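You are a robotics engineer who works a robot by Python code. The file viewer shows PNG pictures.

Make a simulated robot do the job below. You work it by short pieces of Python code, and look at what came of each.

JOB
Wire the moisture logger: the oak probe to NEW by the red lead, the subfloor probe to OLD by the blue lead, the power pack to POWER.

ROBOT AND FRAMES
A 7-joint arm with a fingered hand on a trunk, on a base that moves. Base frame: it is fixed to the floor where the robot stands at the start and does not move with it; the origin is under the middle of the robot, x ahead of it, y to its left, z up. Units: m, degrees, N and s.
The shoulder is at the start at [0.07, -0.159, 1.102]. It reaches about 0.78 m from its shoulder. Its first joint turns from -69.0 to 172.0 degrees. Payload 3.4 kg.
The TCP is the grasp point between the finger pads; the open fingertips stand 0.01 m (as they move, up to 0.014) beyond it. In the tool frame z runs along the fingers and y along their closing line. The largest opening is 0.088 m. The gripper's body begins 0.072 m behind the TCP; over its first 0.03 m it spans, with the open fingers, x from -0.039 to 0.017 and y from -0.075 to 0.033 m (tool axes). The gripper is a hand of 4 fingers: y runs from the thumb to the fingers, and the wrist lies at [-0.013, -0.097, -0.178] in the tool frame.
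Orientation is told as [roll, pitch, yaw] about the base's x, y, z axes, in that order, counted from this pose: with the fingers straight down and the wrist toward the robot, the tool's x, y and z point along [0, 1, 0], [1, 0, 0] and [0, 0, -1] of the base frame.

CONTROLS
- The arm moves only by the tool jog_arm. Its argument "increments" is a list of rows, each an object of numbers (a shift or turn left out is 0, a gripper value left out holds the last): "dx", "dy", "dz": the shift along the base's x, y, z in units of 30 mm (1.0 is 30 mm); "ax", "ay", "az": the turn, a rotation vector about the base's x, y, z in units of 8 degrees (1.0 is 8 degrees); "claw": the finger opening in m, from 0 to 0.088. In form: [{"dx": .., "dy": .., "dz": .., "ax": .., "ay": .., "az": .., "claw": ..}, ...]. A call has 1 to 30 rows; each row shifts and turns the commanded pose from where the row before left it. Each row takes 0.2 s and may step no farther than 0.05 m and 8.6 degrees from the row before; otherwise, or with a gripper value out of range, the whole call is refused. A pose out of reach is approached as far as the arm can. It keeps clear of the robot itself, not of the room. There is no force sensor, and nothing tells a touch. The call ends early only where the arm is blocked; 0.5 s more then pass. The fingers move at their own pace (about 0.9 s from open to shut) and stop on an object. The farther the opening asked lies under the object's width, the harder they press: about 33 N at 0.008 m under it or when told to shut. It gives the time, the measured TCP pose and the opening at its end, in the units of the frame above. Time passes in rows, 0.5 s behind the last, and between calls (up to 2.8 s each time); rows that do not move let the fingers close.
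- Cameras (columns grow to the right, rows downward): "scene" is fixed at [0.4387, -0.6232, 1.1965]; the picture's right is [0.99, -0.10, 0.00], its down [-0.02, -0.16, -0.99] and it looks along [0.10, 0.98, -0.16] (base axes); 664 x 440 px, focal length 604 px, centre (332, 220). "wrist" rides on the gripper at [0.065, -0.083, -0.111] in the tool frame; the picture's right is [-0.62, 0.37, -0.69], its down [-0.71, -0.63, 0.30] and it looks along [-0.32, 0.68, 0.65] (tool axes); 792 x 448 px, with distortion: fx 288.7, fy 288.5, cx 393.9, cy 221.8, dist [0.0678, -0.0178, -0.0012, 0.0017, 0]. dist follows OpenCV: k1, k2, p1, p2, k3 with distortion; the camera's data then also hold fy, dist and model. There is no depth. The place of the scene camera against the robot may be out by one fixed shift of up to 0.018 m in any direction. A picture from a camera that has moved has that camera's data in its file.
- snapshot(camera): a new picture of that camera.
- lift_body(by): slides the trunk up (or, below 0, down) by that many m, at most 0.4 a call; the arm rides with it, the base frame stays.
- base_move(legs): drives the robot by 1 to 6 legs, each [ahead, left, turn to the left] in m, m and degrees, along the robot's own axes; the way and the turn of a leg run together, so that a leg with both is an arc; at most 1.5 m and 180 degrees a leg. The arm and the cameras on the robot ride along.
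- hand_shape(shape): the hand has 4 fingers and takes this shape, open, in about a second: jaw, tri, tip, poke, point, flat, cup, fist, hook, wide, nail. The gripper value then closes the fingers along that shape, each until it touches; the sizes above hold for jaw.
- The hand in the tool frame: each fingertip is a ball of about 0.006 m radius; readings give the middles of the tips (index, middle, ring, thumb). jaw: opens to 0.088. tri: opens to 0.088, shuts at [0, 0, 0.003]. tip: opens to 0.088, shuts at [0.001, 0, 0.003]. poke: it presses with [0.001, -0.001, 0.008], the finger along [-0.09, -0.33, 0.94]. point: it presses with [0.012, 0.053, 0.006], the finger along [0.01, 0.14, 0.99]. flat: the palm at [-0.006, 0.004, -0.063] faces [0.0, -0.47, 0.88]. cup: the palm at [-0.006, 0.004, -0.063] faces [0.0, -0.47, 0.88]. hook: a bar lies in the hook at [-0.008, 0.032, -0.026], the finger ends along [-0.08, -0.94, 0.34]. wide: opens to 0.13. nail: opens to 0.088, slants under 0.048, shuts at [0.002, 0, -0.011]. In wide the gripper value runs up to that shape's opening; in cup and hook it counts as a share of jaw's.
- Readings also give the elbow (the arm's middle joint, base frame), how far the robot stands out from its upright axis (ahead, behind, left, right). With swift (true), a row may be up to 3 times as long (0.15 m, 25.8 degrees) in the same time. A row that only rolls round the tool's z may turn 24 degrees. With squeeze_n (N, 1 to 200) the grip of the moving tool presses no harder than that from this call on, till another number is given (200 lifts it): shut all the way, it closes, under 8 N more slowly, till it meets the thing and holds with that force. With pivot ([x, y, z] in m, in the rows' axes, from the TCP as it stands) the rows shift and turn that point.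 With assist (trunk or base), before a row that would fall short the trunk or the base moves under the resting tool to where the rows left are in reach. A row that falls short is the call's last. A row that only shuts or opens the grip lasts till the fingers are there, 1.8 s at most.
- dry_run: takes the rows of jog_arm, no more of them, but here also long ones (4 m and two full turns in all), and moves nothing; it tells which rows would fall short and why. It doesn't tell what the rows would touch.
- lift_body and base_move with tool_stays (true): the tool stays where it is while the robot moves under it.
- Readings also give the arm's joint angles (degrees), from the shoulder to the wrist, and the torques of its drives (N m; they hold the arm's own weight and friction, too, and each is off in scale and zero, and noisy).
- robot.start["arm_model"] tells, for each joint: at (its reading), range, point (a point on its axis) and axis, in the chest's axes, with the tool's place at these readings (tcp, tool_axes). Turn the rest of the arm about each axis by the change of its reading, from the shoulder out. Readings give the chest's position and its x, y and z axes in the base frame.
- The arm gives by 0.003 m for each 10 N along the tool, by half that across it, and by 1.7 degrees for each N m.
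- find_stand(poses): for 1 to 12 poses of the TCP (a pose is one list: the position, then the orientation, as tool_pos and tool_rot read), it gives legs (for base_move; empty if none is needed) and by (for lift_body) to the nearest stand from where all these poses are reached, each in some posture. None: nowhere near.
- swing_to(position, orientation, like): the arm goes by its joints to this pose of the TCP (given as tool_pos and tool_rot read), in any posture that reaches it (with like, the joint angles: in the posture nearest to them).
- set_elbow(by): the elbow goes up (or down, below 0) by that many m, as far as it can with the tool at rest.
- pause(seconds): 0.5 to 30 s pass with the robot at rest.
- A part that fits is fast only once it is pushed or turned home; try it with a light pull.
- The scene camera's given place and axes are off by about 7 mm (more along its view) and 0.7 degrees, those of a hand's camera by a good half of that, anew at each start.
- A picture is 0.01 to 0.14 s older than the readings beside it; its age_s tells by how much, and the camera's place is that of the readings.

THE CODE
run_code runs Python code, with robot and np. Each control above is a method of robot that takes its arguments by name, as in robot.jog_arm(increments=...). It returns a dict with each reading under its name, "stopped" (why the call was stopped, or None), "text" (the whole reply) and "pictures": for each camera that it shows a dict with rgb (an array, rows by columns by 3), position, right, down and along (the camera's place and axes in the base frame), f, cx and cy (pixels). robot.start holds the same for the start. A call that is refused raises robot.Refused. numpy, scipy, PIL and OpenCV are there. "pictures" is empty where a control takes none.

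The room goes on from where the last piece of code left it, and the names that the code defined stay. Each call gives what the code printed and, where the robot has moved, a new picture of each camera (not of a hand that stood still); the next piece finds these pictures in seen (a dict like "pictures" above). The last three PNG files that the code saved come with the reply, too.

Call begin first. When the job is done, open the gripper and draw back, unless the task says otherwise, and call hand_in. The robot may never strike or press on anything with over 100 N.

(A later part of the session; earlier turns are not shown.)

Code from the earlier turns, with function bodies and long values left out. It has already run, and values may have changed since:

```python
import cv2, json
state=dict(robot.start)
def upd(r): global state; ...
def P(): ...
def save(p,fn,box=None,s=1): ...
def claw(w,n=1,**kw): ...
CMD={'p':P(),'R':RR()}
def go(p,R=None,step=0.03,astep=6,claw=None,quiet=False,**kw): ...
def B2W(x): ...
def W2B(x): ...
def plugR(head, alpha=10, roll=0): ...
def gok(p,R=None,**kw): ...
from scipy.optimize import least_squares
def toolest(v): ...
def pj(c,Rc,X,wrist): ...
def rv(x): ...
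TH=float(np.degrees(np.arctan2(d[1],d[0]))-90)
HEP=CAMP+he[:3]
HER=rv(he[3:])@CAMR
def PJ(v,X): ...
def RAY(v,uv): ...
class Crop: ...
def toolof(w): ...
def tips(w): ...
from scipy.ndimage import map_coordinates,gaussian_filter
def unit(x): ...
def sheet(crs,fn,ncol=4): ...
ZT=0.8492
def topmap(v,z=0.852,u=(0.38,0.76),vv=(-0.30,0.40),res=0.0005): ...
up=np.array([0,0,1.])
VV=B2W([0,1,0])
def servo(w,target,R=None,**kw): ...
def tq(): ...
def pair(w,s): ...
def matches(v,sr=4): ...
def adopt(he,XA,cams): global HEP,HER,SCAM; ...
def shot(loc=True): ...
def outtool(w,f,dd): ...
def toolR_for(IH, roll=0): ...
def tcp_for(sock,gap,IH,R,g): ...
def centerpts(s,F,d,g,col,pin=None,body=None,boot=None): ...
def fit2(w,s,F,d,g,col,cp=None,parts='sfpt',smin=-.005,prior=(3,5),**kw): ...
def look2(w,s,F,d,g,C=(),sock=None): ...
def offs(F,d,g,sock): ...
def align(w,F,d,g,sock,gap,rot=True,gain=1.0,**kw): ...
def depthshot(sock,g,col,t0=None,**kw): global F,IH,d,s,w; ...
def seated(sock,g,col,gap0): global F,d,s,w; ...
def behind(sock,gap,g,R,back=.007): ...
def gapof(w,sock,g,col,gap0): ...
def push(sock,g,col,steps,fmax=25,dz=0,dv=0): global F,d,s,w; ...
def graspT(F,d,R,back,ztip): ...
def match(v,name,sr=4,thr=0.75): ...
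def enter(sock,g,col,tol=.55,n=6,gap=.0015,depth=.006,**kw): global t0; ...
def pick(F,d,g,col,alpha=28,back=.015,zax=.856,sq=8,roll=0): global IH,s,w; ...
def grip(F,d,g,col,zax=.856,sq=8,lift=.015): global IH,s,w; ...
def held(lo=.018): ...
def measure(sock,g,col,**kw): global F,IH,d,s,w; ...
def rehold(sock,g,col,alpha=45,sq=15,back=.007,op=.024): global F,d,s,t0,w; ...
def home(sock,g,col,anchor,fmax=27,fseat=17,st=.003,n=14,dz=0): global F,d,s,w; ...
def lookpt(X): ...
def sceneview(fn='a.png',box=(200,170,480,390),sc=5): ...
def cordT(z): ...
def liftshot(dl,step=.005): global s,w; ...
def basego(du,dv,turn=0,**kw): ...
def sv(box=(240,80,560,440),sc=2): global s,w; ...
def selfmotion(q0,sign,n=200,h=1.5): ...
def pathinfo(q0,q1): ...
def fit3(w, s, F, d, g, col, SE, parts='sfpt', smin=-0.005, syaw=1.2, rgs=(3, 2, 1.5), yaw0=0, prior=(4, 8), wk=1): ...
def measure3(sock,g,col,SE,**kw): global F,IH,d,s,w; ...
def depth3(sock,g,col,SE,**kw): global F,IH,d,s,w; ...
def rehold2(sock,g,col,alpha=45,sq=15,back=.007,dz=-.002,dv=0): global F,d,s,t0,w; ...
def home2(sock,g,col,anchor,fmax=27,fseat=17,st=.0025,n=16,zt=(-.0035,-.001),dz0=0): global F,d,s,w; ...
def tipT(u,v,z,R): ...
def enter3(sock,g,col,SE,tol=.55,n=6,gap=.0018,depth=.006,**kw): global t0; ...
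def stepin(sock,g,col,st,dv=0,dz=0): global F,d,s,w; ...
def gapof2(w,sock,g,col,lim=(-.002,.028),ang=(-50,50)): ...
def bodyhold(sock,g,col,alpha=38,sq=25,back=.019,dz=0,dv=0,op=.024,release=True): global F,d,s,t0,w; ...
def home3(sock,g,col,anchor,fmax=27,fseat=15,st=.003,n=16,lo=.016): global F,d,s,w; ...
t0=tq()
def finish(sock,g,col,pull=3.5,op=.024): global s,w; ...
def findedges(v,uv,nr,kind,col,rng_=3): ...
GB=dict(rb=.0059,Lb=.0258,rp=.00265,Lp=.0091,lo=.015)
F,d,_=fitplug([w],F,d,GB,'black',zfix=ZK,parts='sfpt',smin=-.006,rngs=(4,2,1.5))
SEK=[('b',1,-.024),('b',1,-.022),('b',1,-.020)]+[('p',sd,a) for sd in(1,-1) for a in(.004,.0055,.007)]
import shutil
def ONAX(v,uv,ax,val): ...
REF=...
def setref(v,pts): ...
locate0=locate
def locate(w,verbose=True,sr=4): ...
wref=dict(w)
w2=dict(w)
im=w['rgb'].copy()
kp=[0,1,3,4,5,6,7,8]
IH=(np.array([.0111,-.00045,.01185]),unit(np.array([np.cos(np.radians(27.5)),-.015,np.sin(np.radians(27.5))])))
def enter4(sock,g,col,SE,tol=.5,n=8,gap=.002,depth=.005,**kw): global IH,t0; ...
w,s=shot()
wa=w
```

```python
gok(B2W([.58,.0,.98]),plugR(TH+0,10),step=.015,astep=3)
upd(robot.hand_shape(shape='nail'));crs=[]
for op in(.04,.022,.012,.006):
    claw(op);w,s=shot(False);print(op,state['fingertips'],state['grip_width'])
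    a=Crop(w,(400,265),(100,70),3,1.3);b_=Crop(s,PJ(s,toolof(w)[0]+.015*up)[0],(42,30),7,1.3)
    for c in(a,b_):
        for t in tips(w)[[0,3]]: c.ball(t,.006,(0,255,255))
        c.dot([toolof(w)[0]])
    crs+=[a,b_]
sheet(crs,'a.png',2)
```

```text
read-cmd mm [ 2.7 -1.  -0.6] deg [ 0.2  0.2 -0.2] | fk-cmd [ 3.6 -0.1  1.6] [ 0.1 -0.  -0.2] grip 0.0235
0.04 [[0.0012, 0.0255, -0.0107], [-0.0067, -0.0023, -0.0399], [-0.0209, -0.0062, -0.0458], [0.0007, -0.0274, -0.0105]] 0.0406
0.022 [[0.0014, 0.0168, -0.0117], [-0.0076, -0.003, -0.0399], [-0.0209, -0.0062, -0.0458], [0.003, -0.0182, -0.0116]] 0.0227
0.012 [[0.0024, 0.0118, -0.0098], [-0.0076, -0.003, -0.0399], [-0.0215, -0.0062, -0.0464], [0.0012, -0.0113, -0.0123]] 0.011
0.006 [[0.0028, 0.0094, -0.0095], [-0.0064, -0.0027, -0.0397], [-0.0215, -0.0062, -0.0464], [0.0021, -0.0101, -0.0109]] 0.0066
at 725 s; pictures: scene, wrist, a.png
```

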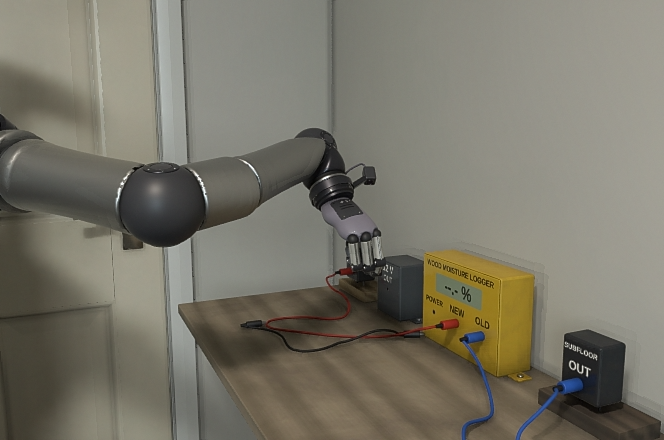

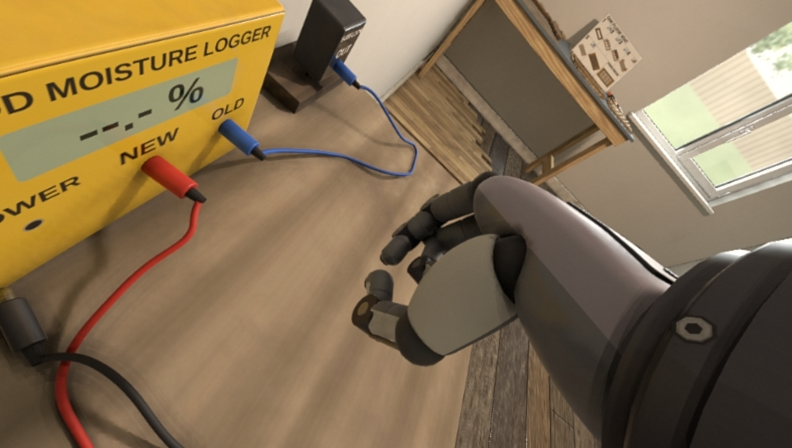

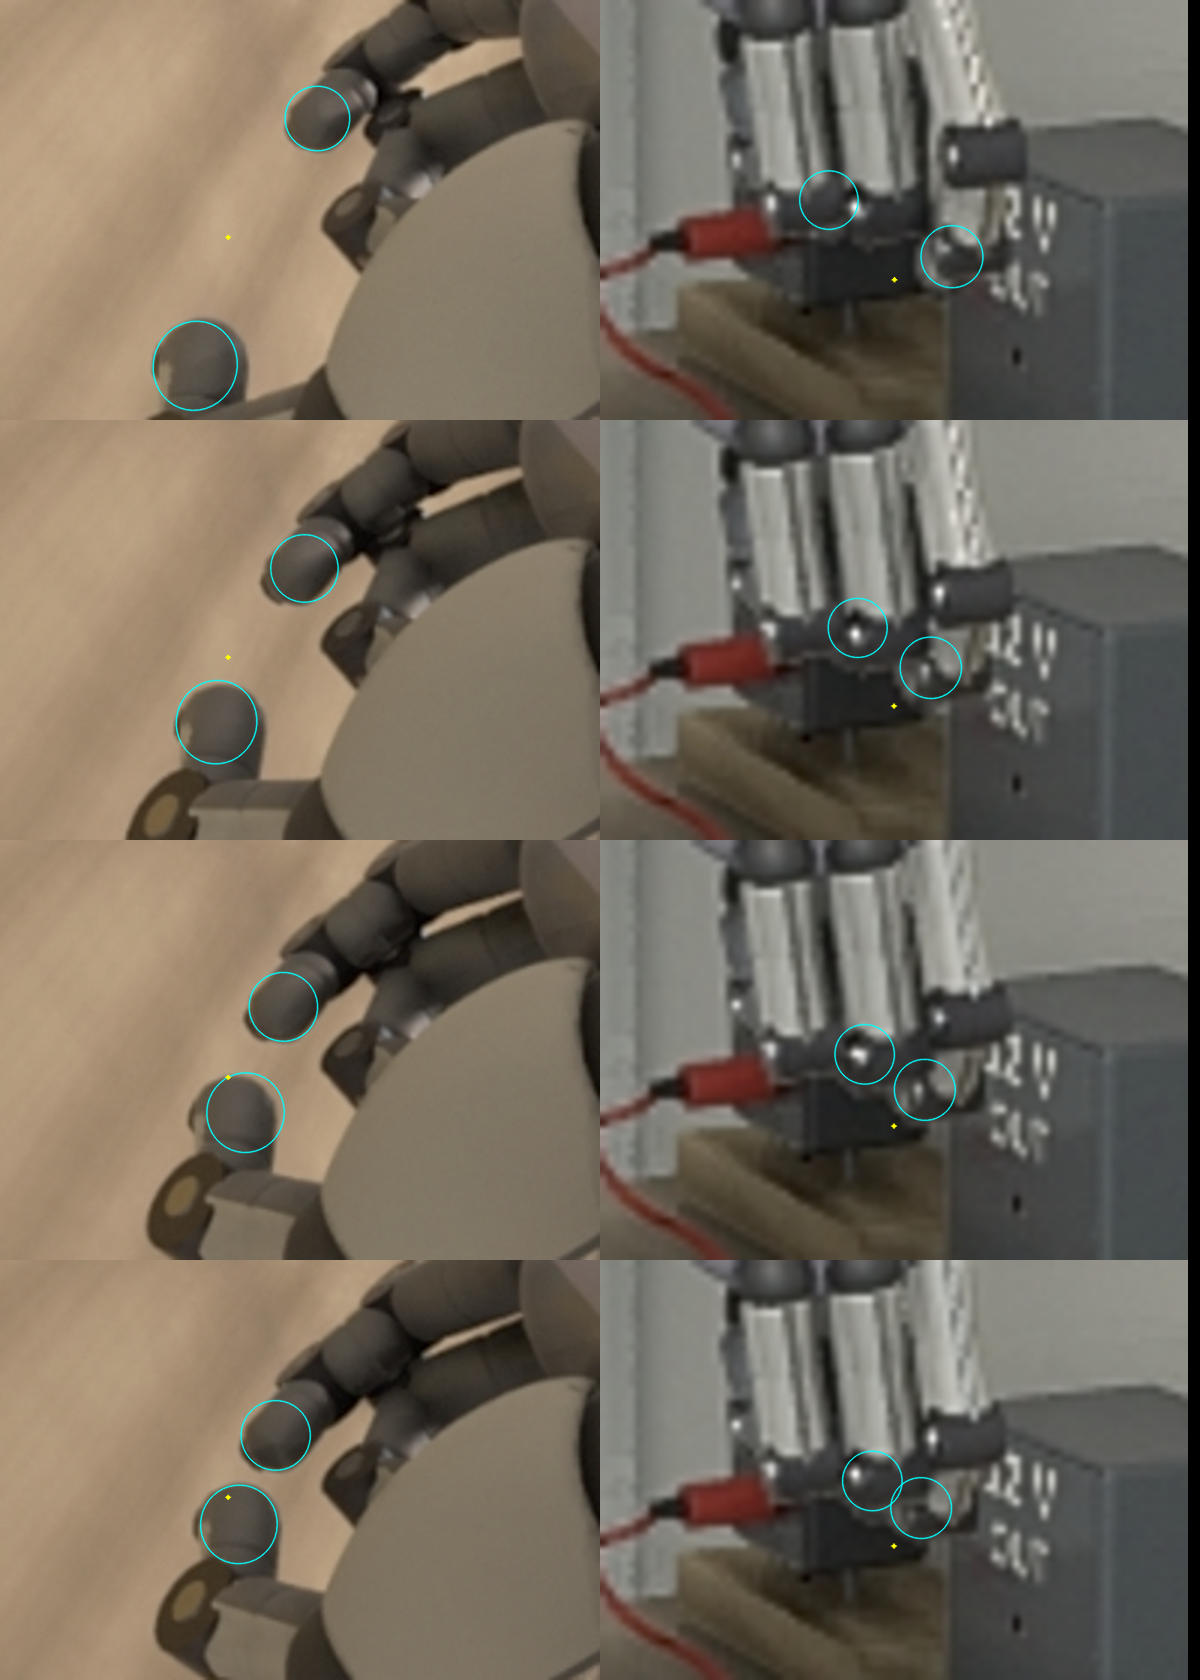

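```python
upd(robot.hand_shape(shape='tip'));claw(.014)
gok(B2W([.60,.07,.935]),plugR(TH-5,20),step=.012,astep=3);w,s=shot();wb=w
cs_=np.array([(1250,515),(1200,496),(1150,489),(1100,493),(1050,509),(1000,531),(950,552),(880,575)])/7+[220,260]
def curve_depth(uv_s,views):
    o,dd=RAY(s,np.array(uv_s));best=[]
    for t in np.arange(.8,1.15,.0005):
        X=o+t*dd
        if X[2]<ZT or X[2]>.89: continue
        sc=0
        for v in views:
            q=PJ(v,X)[0]-.5;sc+=np.mean([map_coordinates(v['rgb'][...,k].astype(float),[[q[1]],[q[0]]],order=1)[0] for k in range(3)]) if 0<q[0]<790 and 0<q[1]<446 else 255
        best.append((sc,t))
    return o+min(best)[1]*dd
XC=np.array([curve_depth(p,[wa,wb]) for p in cs_]);print(np.array([W2B(x) for x in XC]).round(4))
sheet([Crop(wa,(290,260),(80,60),5,1.4).dot(XC),Crop(wb,PJ(wb,XC[3])[0],(80,60),5,1.4).dot(XC)],'a.png')
```

```text
read-cmd mm [ 1.3  1.2 -1.8] deg [ 0.  -0.2 -0.1] | fk-cmd [0.7 0.3 0.1] [ 0.  -0.2 -0.2] grip 0.0154
locate n=9 shift [ 0.7 -0.3  0.8] rms px 0.1 sd [0.09 0.1  0.1 ]
[[0.6817 0.0885 0.8557]
 [0.6627 0.0787 0.8663]
 [0.65   0.0793 0.8696]
 [0.6381 0.081  0.8698]
 [0.6267 0.0835 0.8669]
 [0.6157 0.0867 0.8623]
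 [0.6046 0.0898 0.858 ]
 [0.563  0.0382 0.8765]]
at 730 s; pictures: scene, wrist, a.png
```

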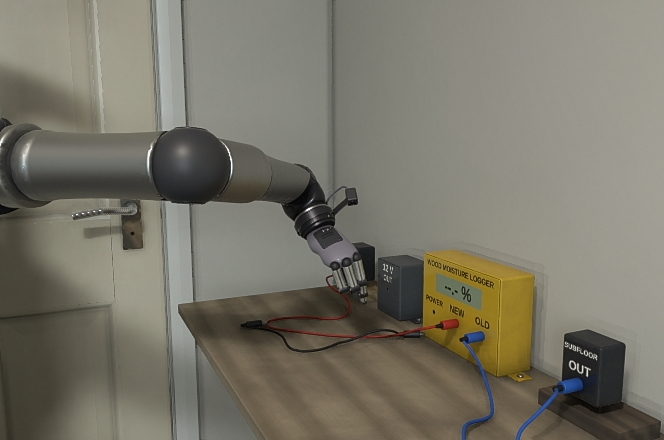

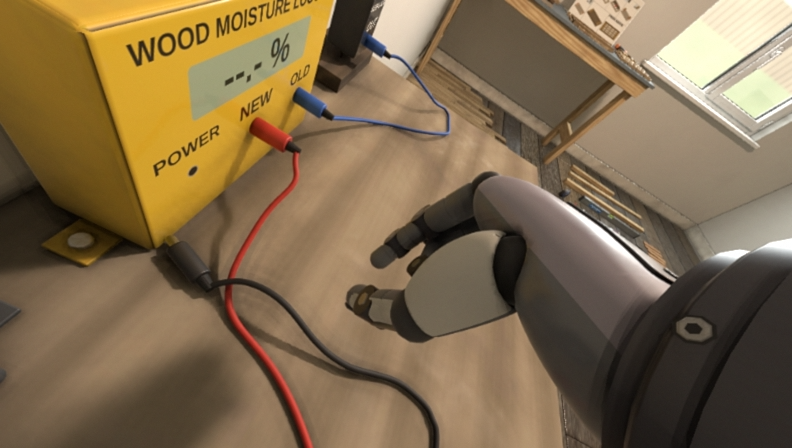

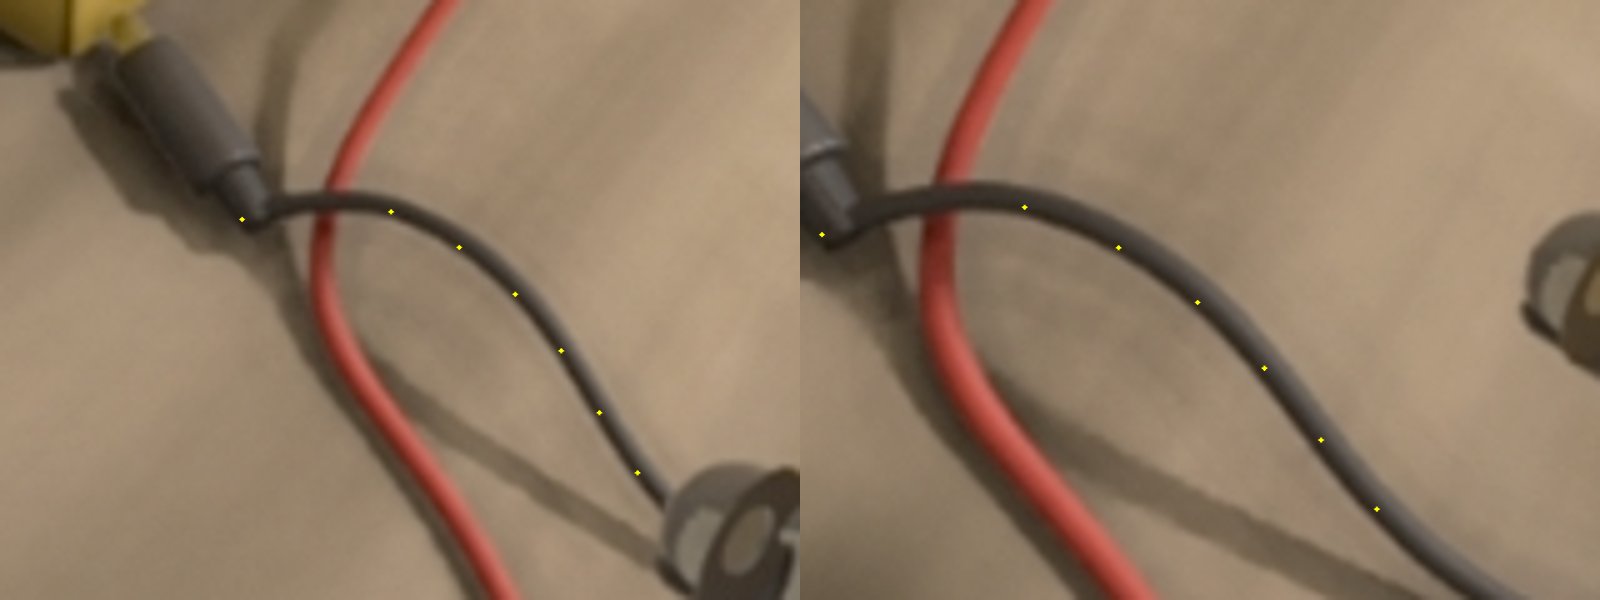

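```python
import inspect
w,s=shot();save(w,'w.png',s=1.8);save(s,'s.png',s=2);save(topmap(w,z=.853,u=(.40,.76),vv=(-.12,.32),res=.0004),'a.png');print(W2B(P()),XC if 'XC' in globals() else None)
print(robot.start['text'][:3000] if 'text' in robot.start else robot.start.keys())
```

```text
locate n=9 shift [ 0.8 -0.3  0.8] rms px 0.09 sd [0.09 0.1  0.1 ]
[0.6016 0.0707 0.9332] [[0.6179 0.3014 0.8557]
 [0.603  0.286  0.8663]
 [0.5908 0.2825 0.8696]
 [0.5789 0.2803 0.8698]
 [0.5673 0.279  0.8669]
 [0.5558 0.2786 0.8623]
 [0.5444 0.278  0.858 ]
 [0.5214 0.2158 0.8765]]
time: 0.0
tool_pos: [0.4339, -0.1156, 1.1335]
tool_rot: [0.1, 0.0, -0.1]
grip_width: 0.0875
shape: jaw
fingertips: [[0.0046, 0.0492, 0.0021], [-0.009, 0.0499, 0.0028], [-0.0232, 0.05, -0.0002], [0.0, -0.0503, 0.0011]]
joint angles: [159.4, 49.5, 54.1, 118.9, 103.7, 71.7, -119.2]
joint torques: [7.04, -3.87, 4.1, -3.57, -0.35, -0.22, 0.02]
elbow: [0.1538, -0.3557, 1.2835]
trunk travel left (down, up): [-0.725, 0.115]
robot x, y, heading: [0.0006, -0.0011, 0.1]
stands out: [0.497, 0.225, 0.222, 0.431]
chest position: [0.0005, -0.0014, 1.1011]
chest axes: [[1.0, 0.0, -0.0002], [0.0, 1.0, 0.0012], [0.0002, -0.0012, 1.0]]
at 730 s; pictures: w.png, s.png, a.png
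```

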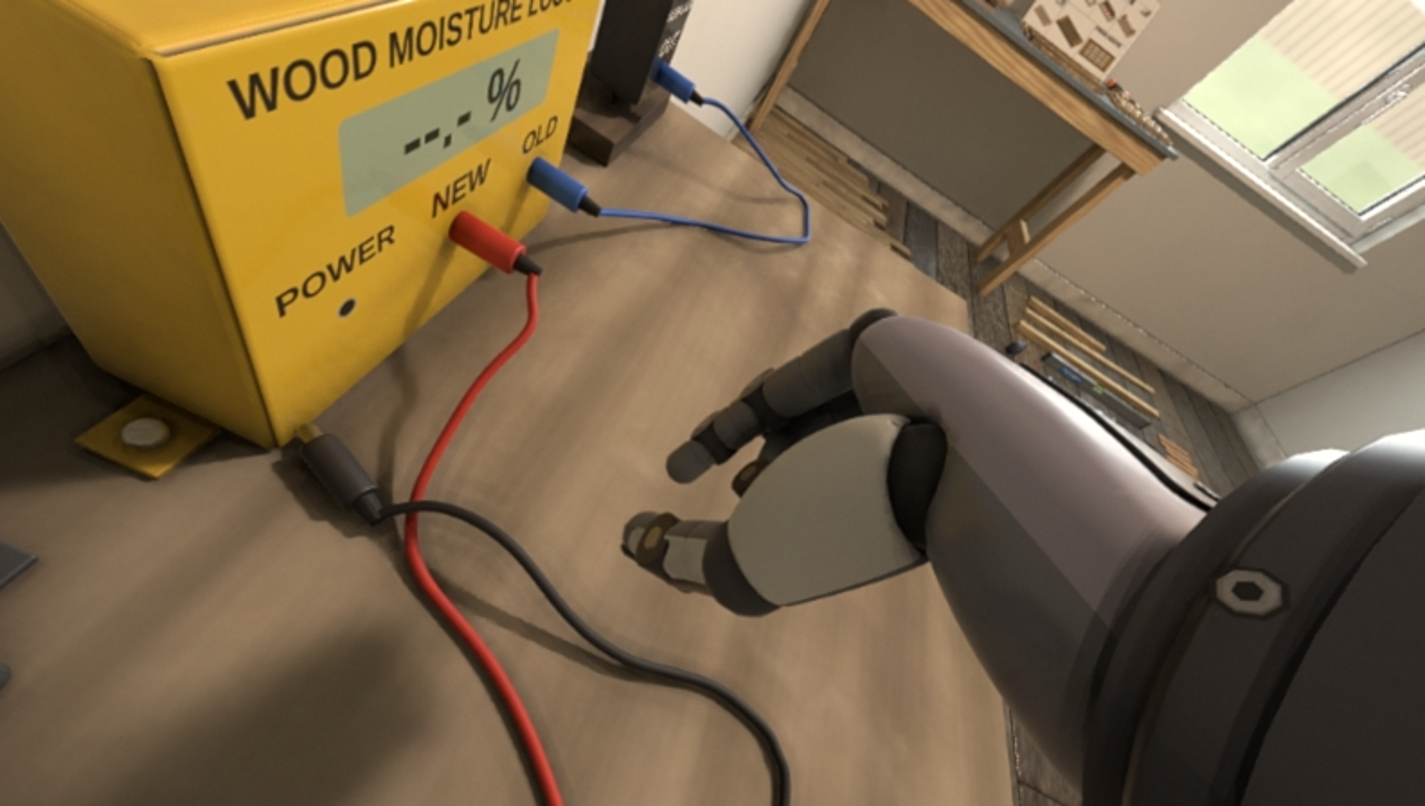

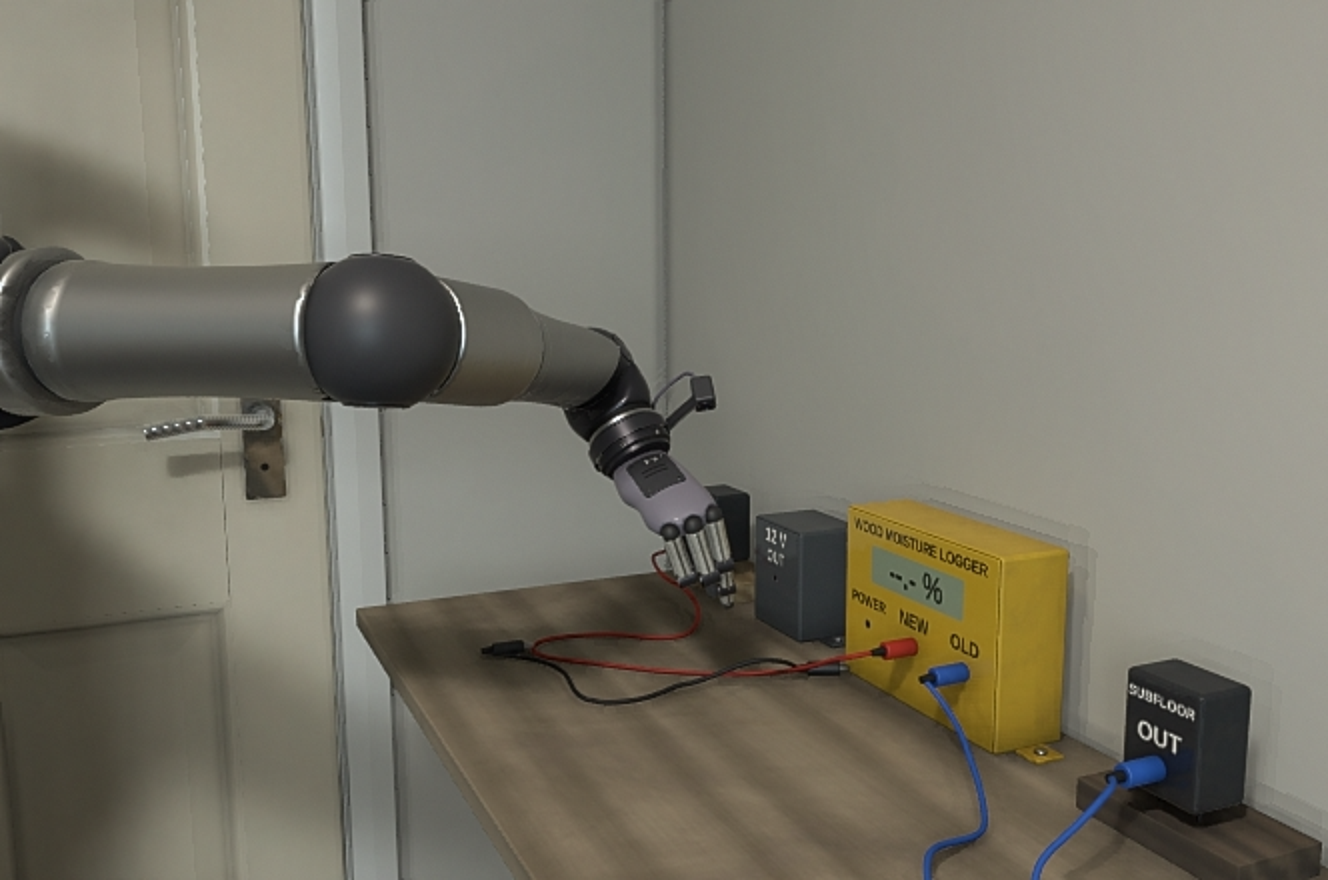

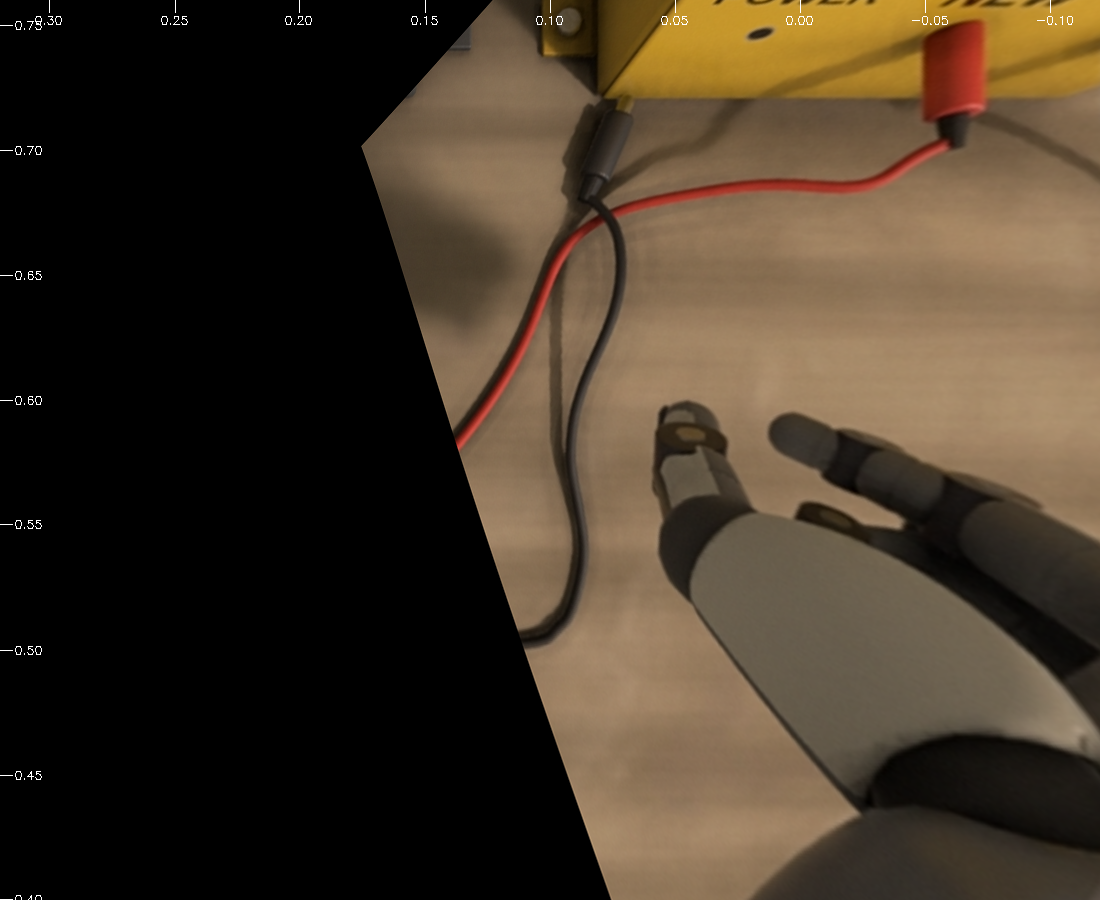

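```python
Rc_=plugR(TH-8,20);XA=B2W([.641,.0787,.870])
claw(.013)
gok(tipT(.641,.0787,.895,Rc_),Rc_,step=.012);w,s=shot();servo(w,tipT(.641,.0787,.883,Rc_),Rc_,step=.005);w,s=shot();print([W2B(t) for t in tips(w)[[0,3]]]);lookpt(XA)
```

```text
read-cmd mm [ 2.2  1.9 -0.7] deg [ 0.1  0.2 -0. ] | fk-cmd [ 0.6  0.7 -0.7] [-0.1  0.1 -0.1] grip 0.0134
locate n=6 shift [0.4 0.6 0.2] rms px 0.11 sd [0.09 0.19 0.19]
  read-cmd mm [ 3.5  1.  -2.2] deg [ 0.   0.4 -0.1] | fk-cmd [ 1.8  0.6 -0.8] [-0.1  0.3 -0.1] grip 0.0134
locate n=5 shift [ 0.3  0.4 -0.1] rms px 0.1 sd [0.11 0.23 0.22]
[array([0.6412, 0.0653, 0.8833]), array([0.6436, 0.0893, 0.8838])]
at 733 s; pictures: scene, wrist, a.png
```

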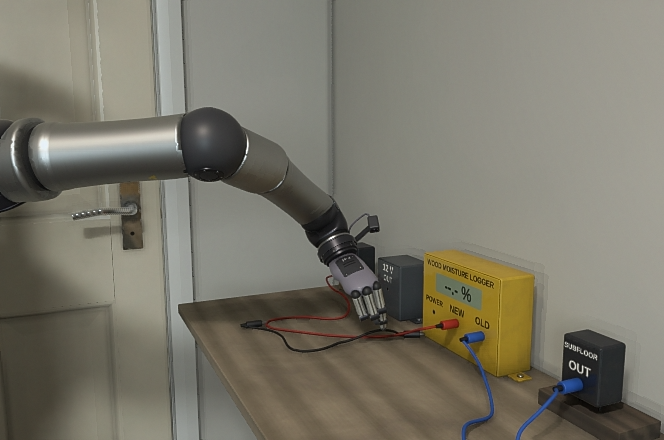

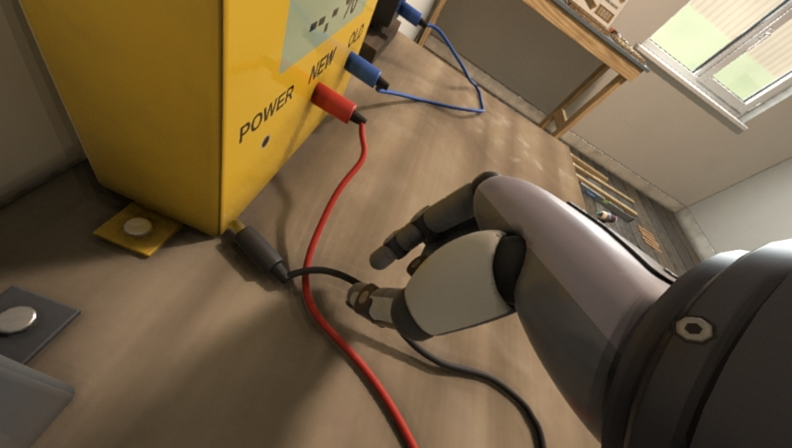

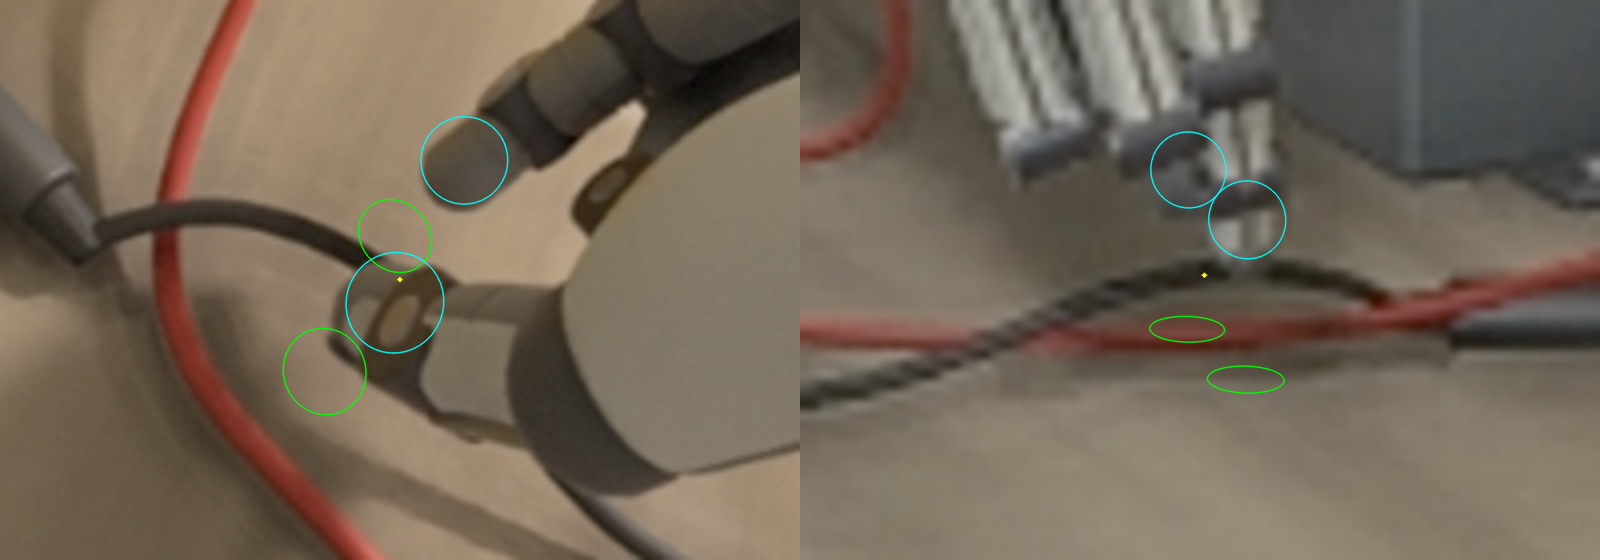

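```python
servo(w,tipT(.642,.0783,.8675,Rc_),Rc_,step=.004);w,s=shot();print([W2B(t) for t in tips(w)[[0,3]]]);lookpt(XA)
```

```text
read-cmd mm [ 2.8  1.5 -0.7] deg [-0.1  0.  -0.1] | fk-cmd [2.2 1.2 1.1] [-0.2 -0.1 -0.1] grip 0.0134
locate n=4 shift [ 1.   0.7 -0.4] rms px 0.04 sd [0.12 0.25 0.21]
[array([0.6412, 0.0665, 0.8698]), array([0.6436, 0.0905, 0.8702])]
at 735 s; pictures: scene, wrist, a.png
```

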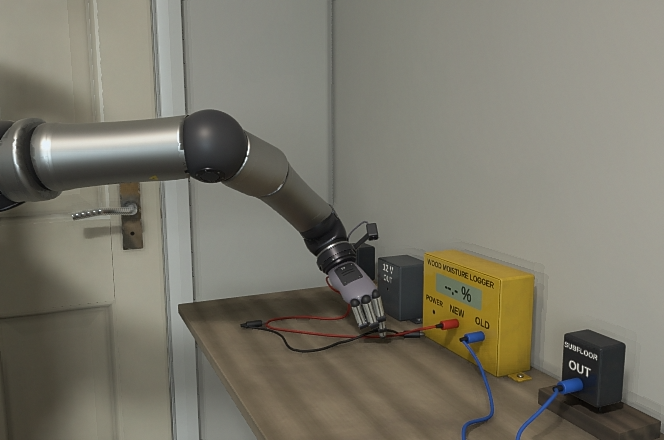

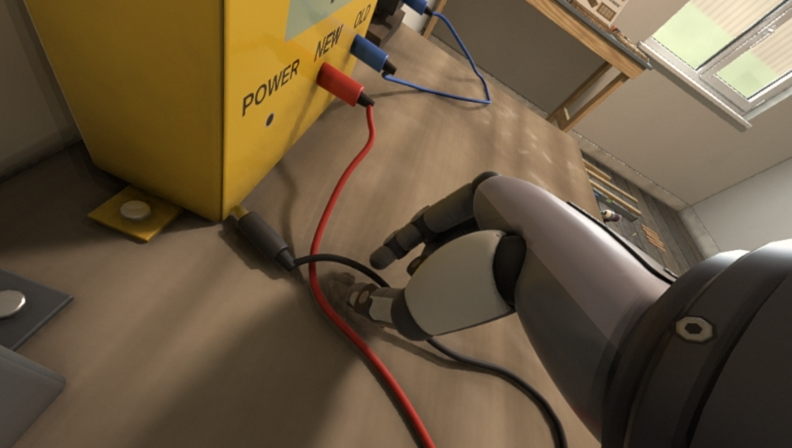

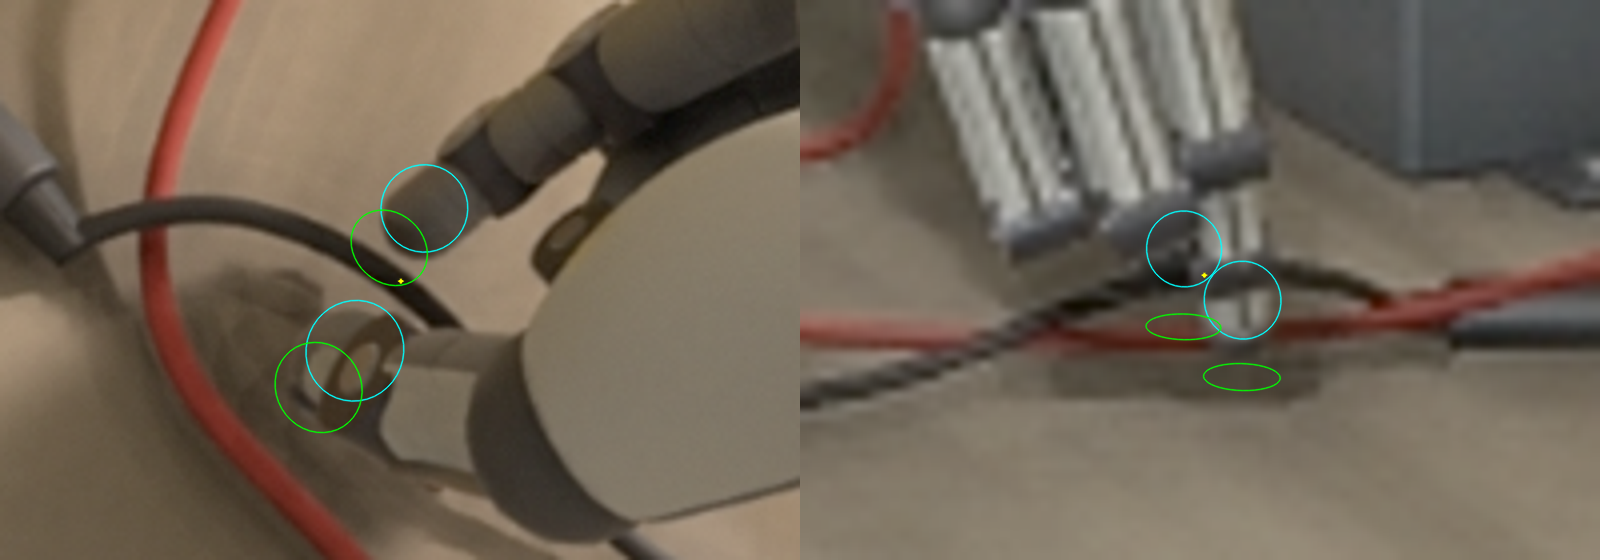

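```python
go(CMD['p']-.0035*up,step=.002);w,s=shot();print([W2B(t) for t in tips(w)[[0,3]]]);claw(0.0,squeeze_n=6);print(state['fingertips'],state['grip_width'])
go(CMD['p']+B2W([-.004,-.002,.010]),step=.004);w,s=shot();print(state['fingertips']);save(pair(w,s),'a.png')
```

```text
read-cmd mm [2.  2.  1.2] deg [-0.1  0.  -0.1] | fk-cmd [0.7 0.9 0.6] [-0.3  0.  -0.1] grip 0.0134
locate n=4 shift [ 0.5 -0.  -0.4] rms px 0.03 sd [0.12 0.26 0.2 ]
[array([0.6401, 0.067 , 0.8666]), array([0.6425, 0.0909, 0.867 ])]
[[0.0017, 0.0049, 0.0045], [-0.0072, -0.0037, -0.039], [-0.0211, -0.0056, -0.0464], [0.0, -0.0048, 0.0039]] 0.0001
  read-cmd mm [ 0.9  2.3 -0.9] deg [-0.1  0.  -0.1] | fk-cmd [-0.2  1.6  0.4] [-0.2 -0.1 -0. ] grip 0.0001
locate n=5 shift [0.6 0.1 0.2] rms px 0.09 sd [0.12 0.22 0.2 ]
[[0.0016, 0.0039, 0.0045], [-0.0075, -0.0022, -0.0496], [-0.0209, -0.0045, -0.0544], [0.0002, -0.0032, 0.0031]]
at 738 s; pictures: scene, wrist, a.png
```

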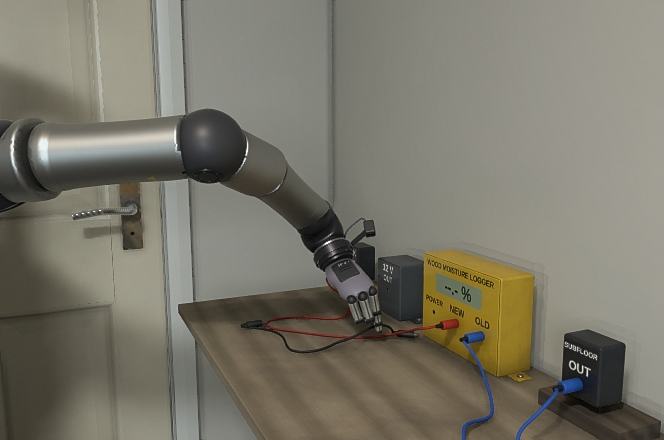

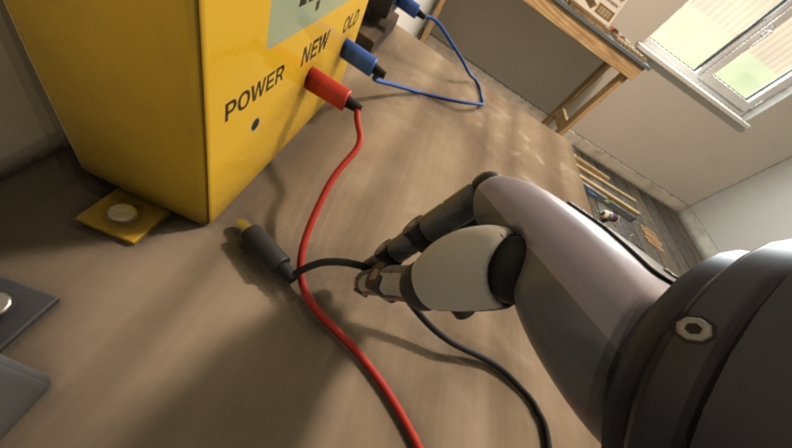

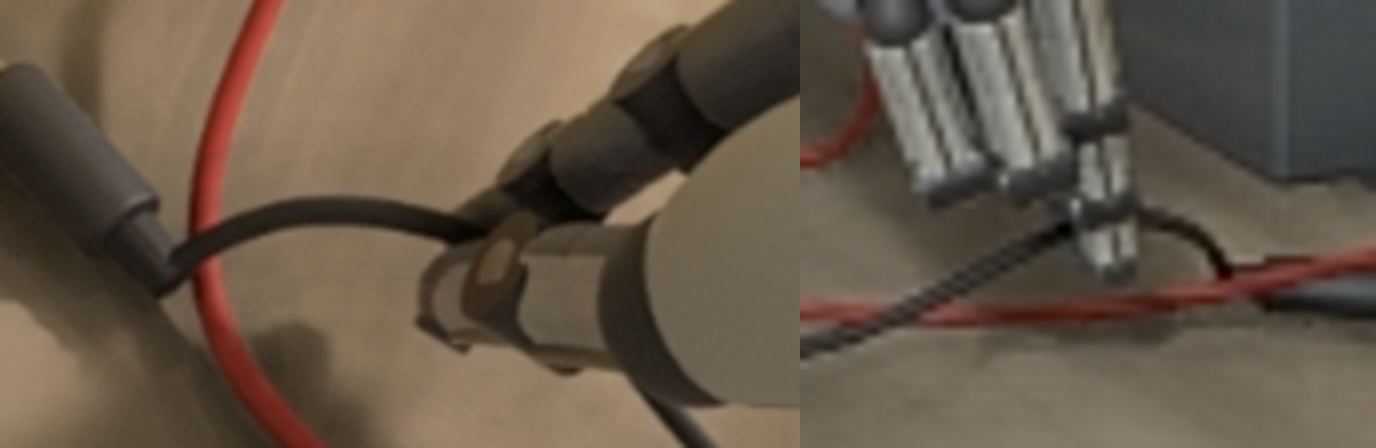

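```python
ims=[]
for u,v,z in [(.625,.075,.905),(.60,.065,.925),(.57,.05,.925)]:
    gok(tipT(u,v,z,Rc_),step=.006);ims.append(sv((220,240,500,400),2.5))
sheet(ims,'a.png',2)
```

```text
read-cmd mm [-0.8  1.5  0.5] deg [-0.1  0.  -0.1] | fk-cmd [-0.5  1.5  1.2] [-0.2 -0.1 -0. ] grip 0.0001
  read-cmd mm [ 0.7  1.4 -2.3] deg [ 0.   0.  -0.1] | fk-cmd [-0.4  0.5 -1.5] [-0.1 -0.  -0.1] grip 0.0001
  read-cmd mm [0.5 1.3 0.5] deg [ 0.   0.  -0.1] | fk-cmd [-0.2  1.8  2.4] [-0.1 -0.1  0.1] grip 0.0001
at 744 s; pictures: scene, wrist, a.png
```

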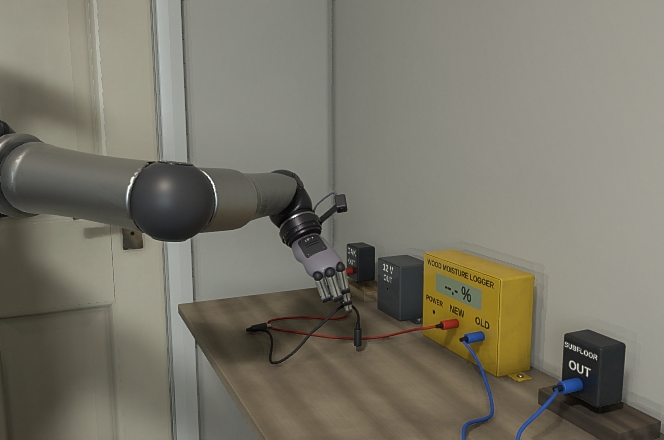

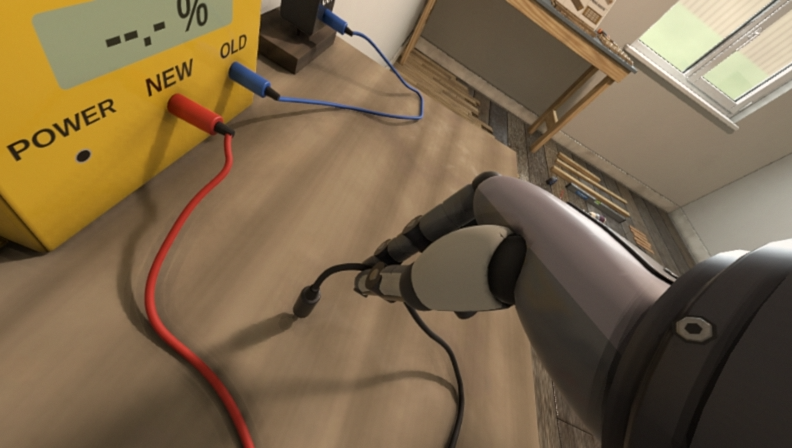

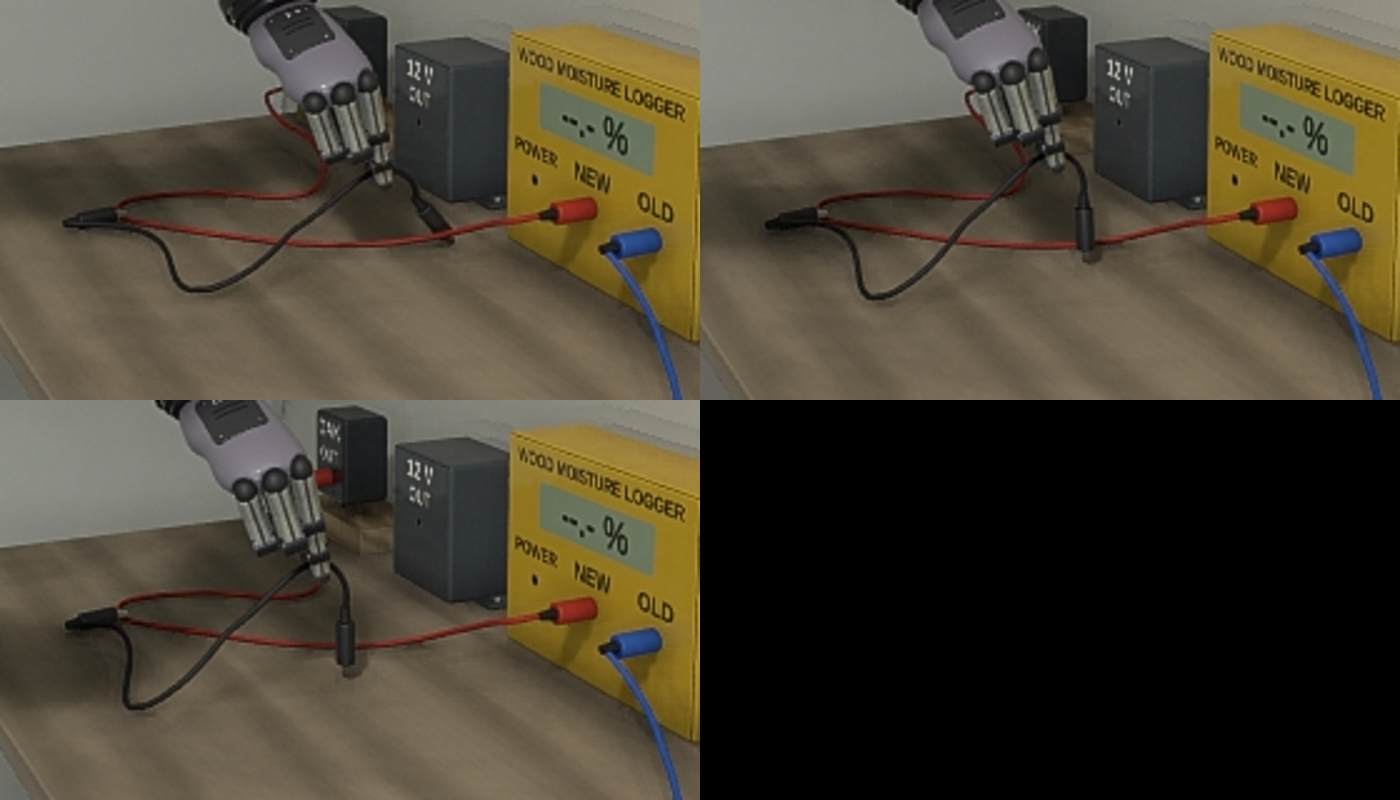

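```python
ims=[]
gok(tipT(.57,.05,.931,Rc_),step=.006,quiet=True)
gok(tipT(.608,.025,.931,Rc_),step=.005,quiet=True);ims.append(sv((220,240,500,400),2.5))
for u,v,z in [(.600,.025,.921),(.585,.025,.912),(.565,.025,.893)]:
    gok(tipT(u,v,z,Rc_),step=.004,quiet=True);ims.append(sv((220,240,500,400),2.5))
sheet(ims,'a.png',2)
```

```text
at 754 s; pictures: scene, wrist, a.png
```

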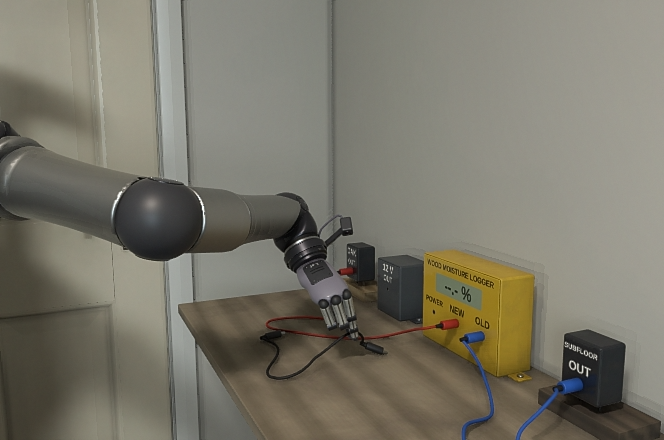

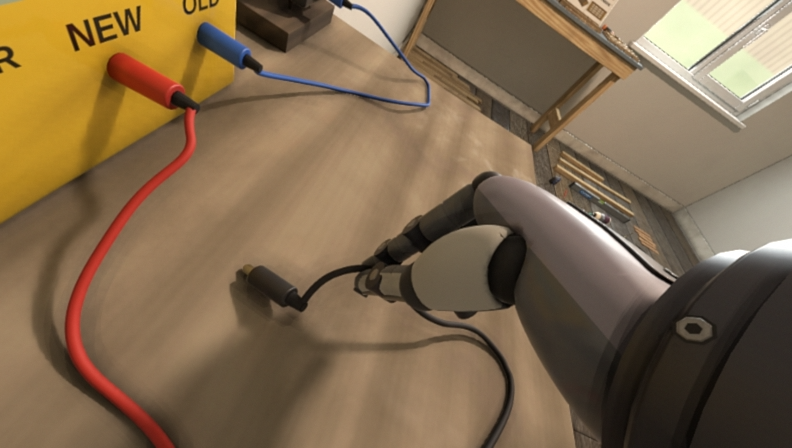

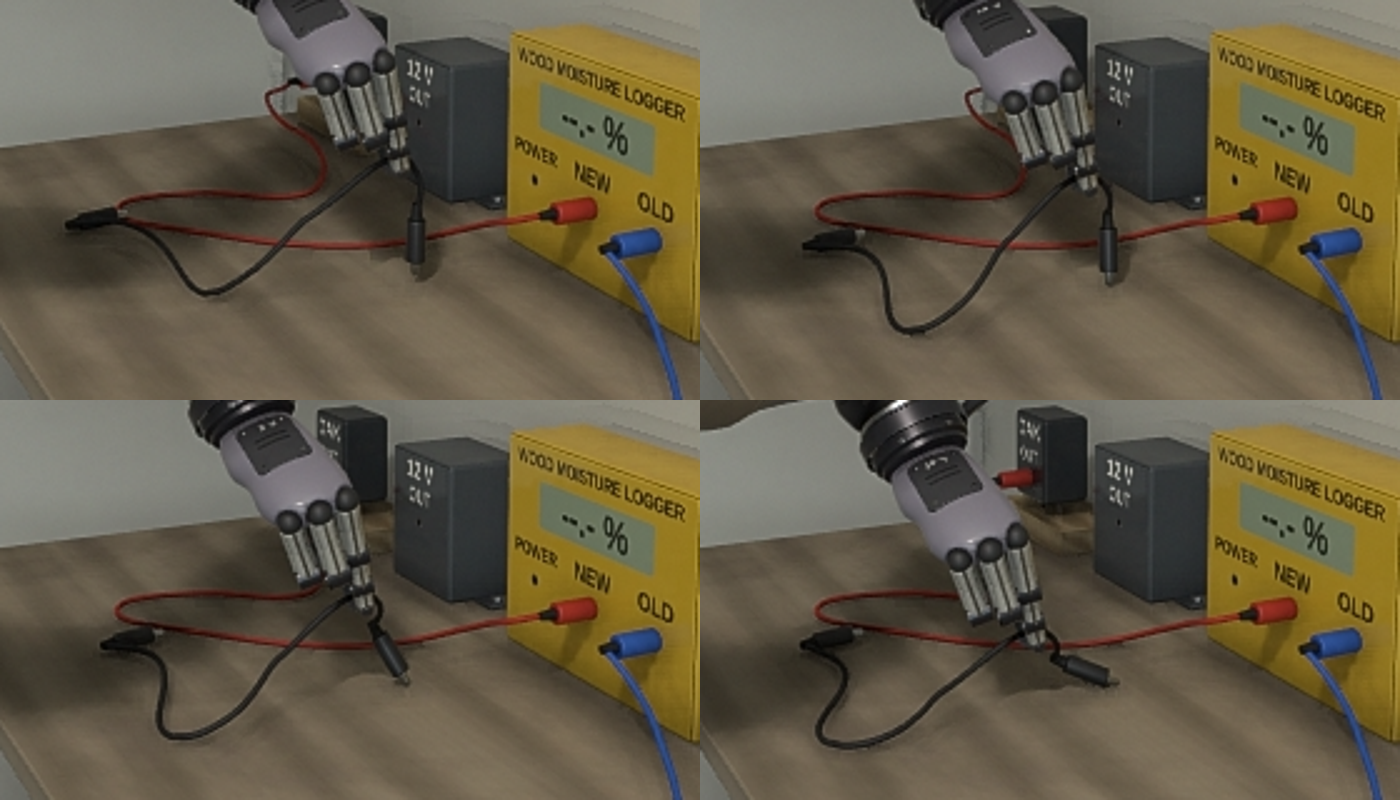

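```python
for u,v,z in [(.556,.029,.877),(.549,.033,.862)]:
    gok(tipT(u,v,z,Rc_),step=.004,quiet=True)
claw(.013);gok(tipT(.549,.033,.90,Rc_),step=.008,quiet=True);w,s=shot()
save(topmap(w,z=.855,u=(.38,.74),vv=(-.12,.28),res=.0004),'a.png')
```

```text
locate: no features
at 761 s; pictures: scene, wrist, a.png
```

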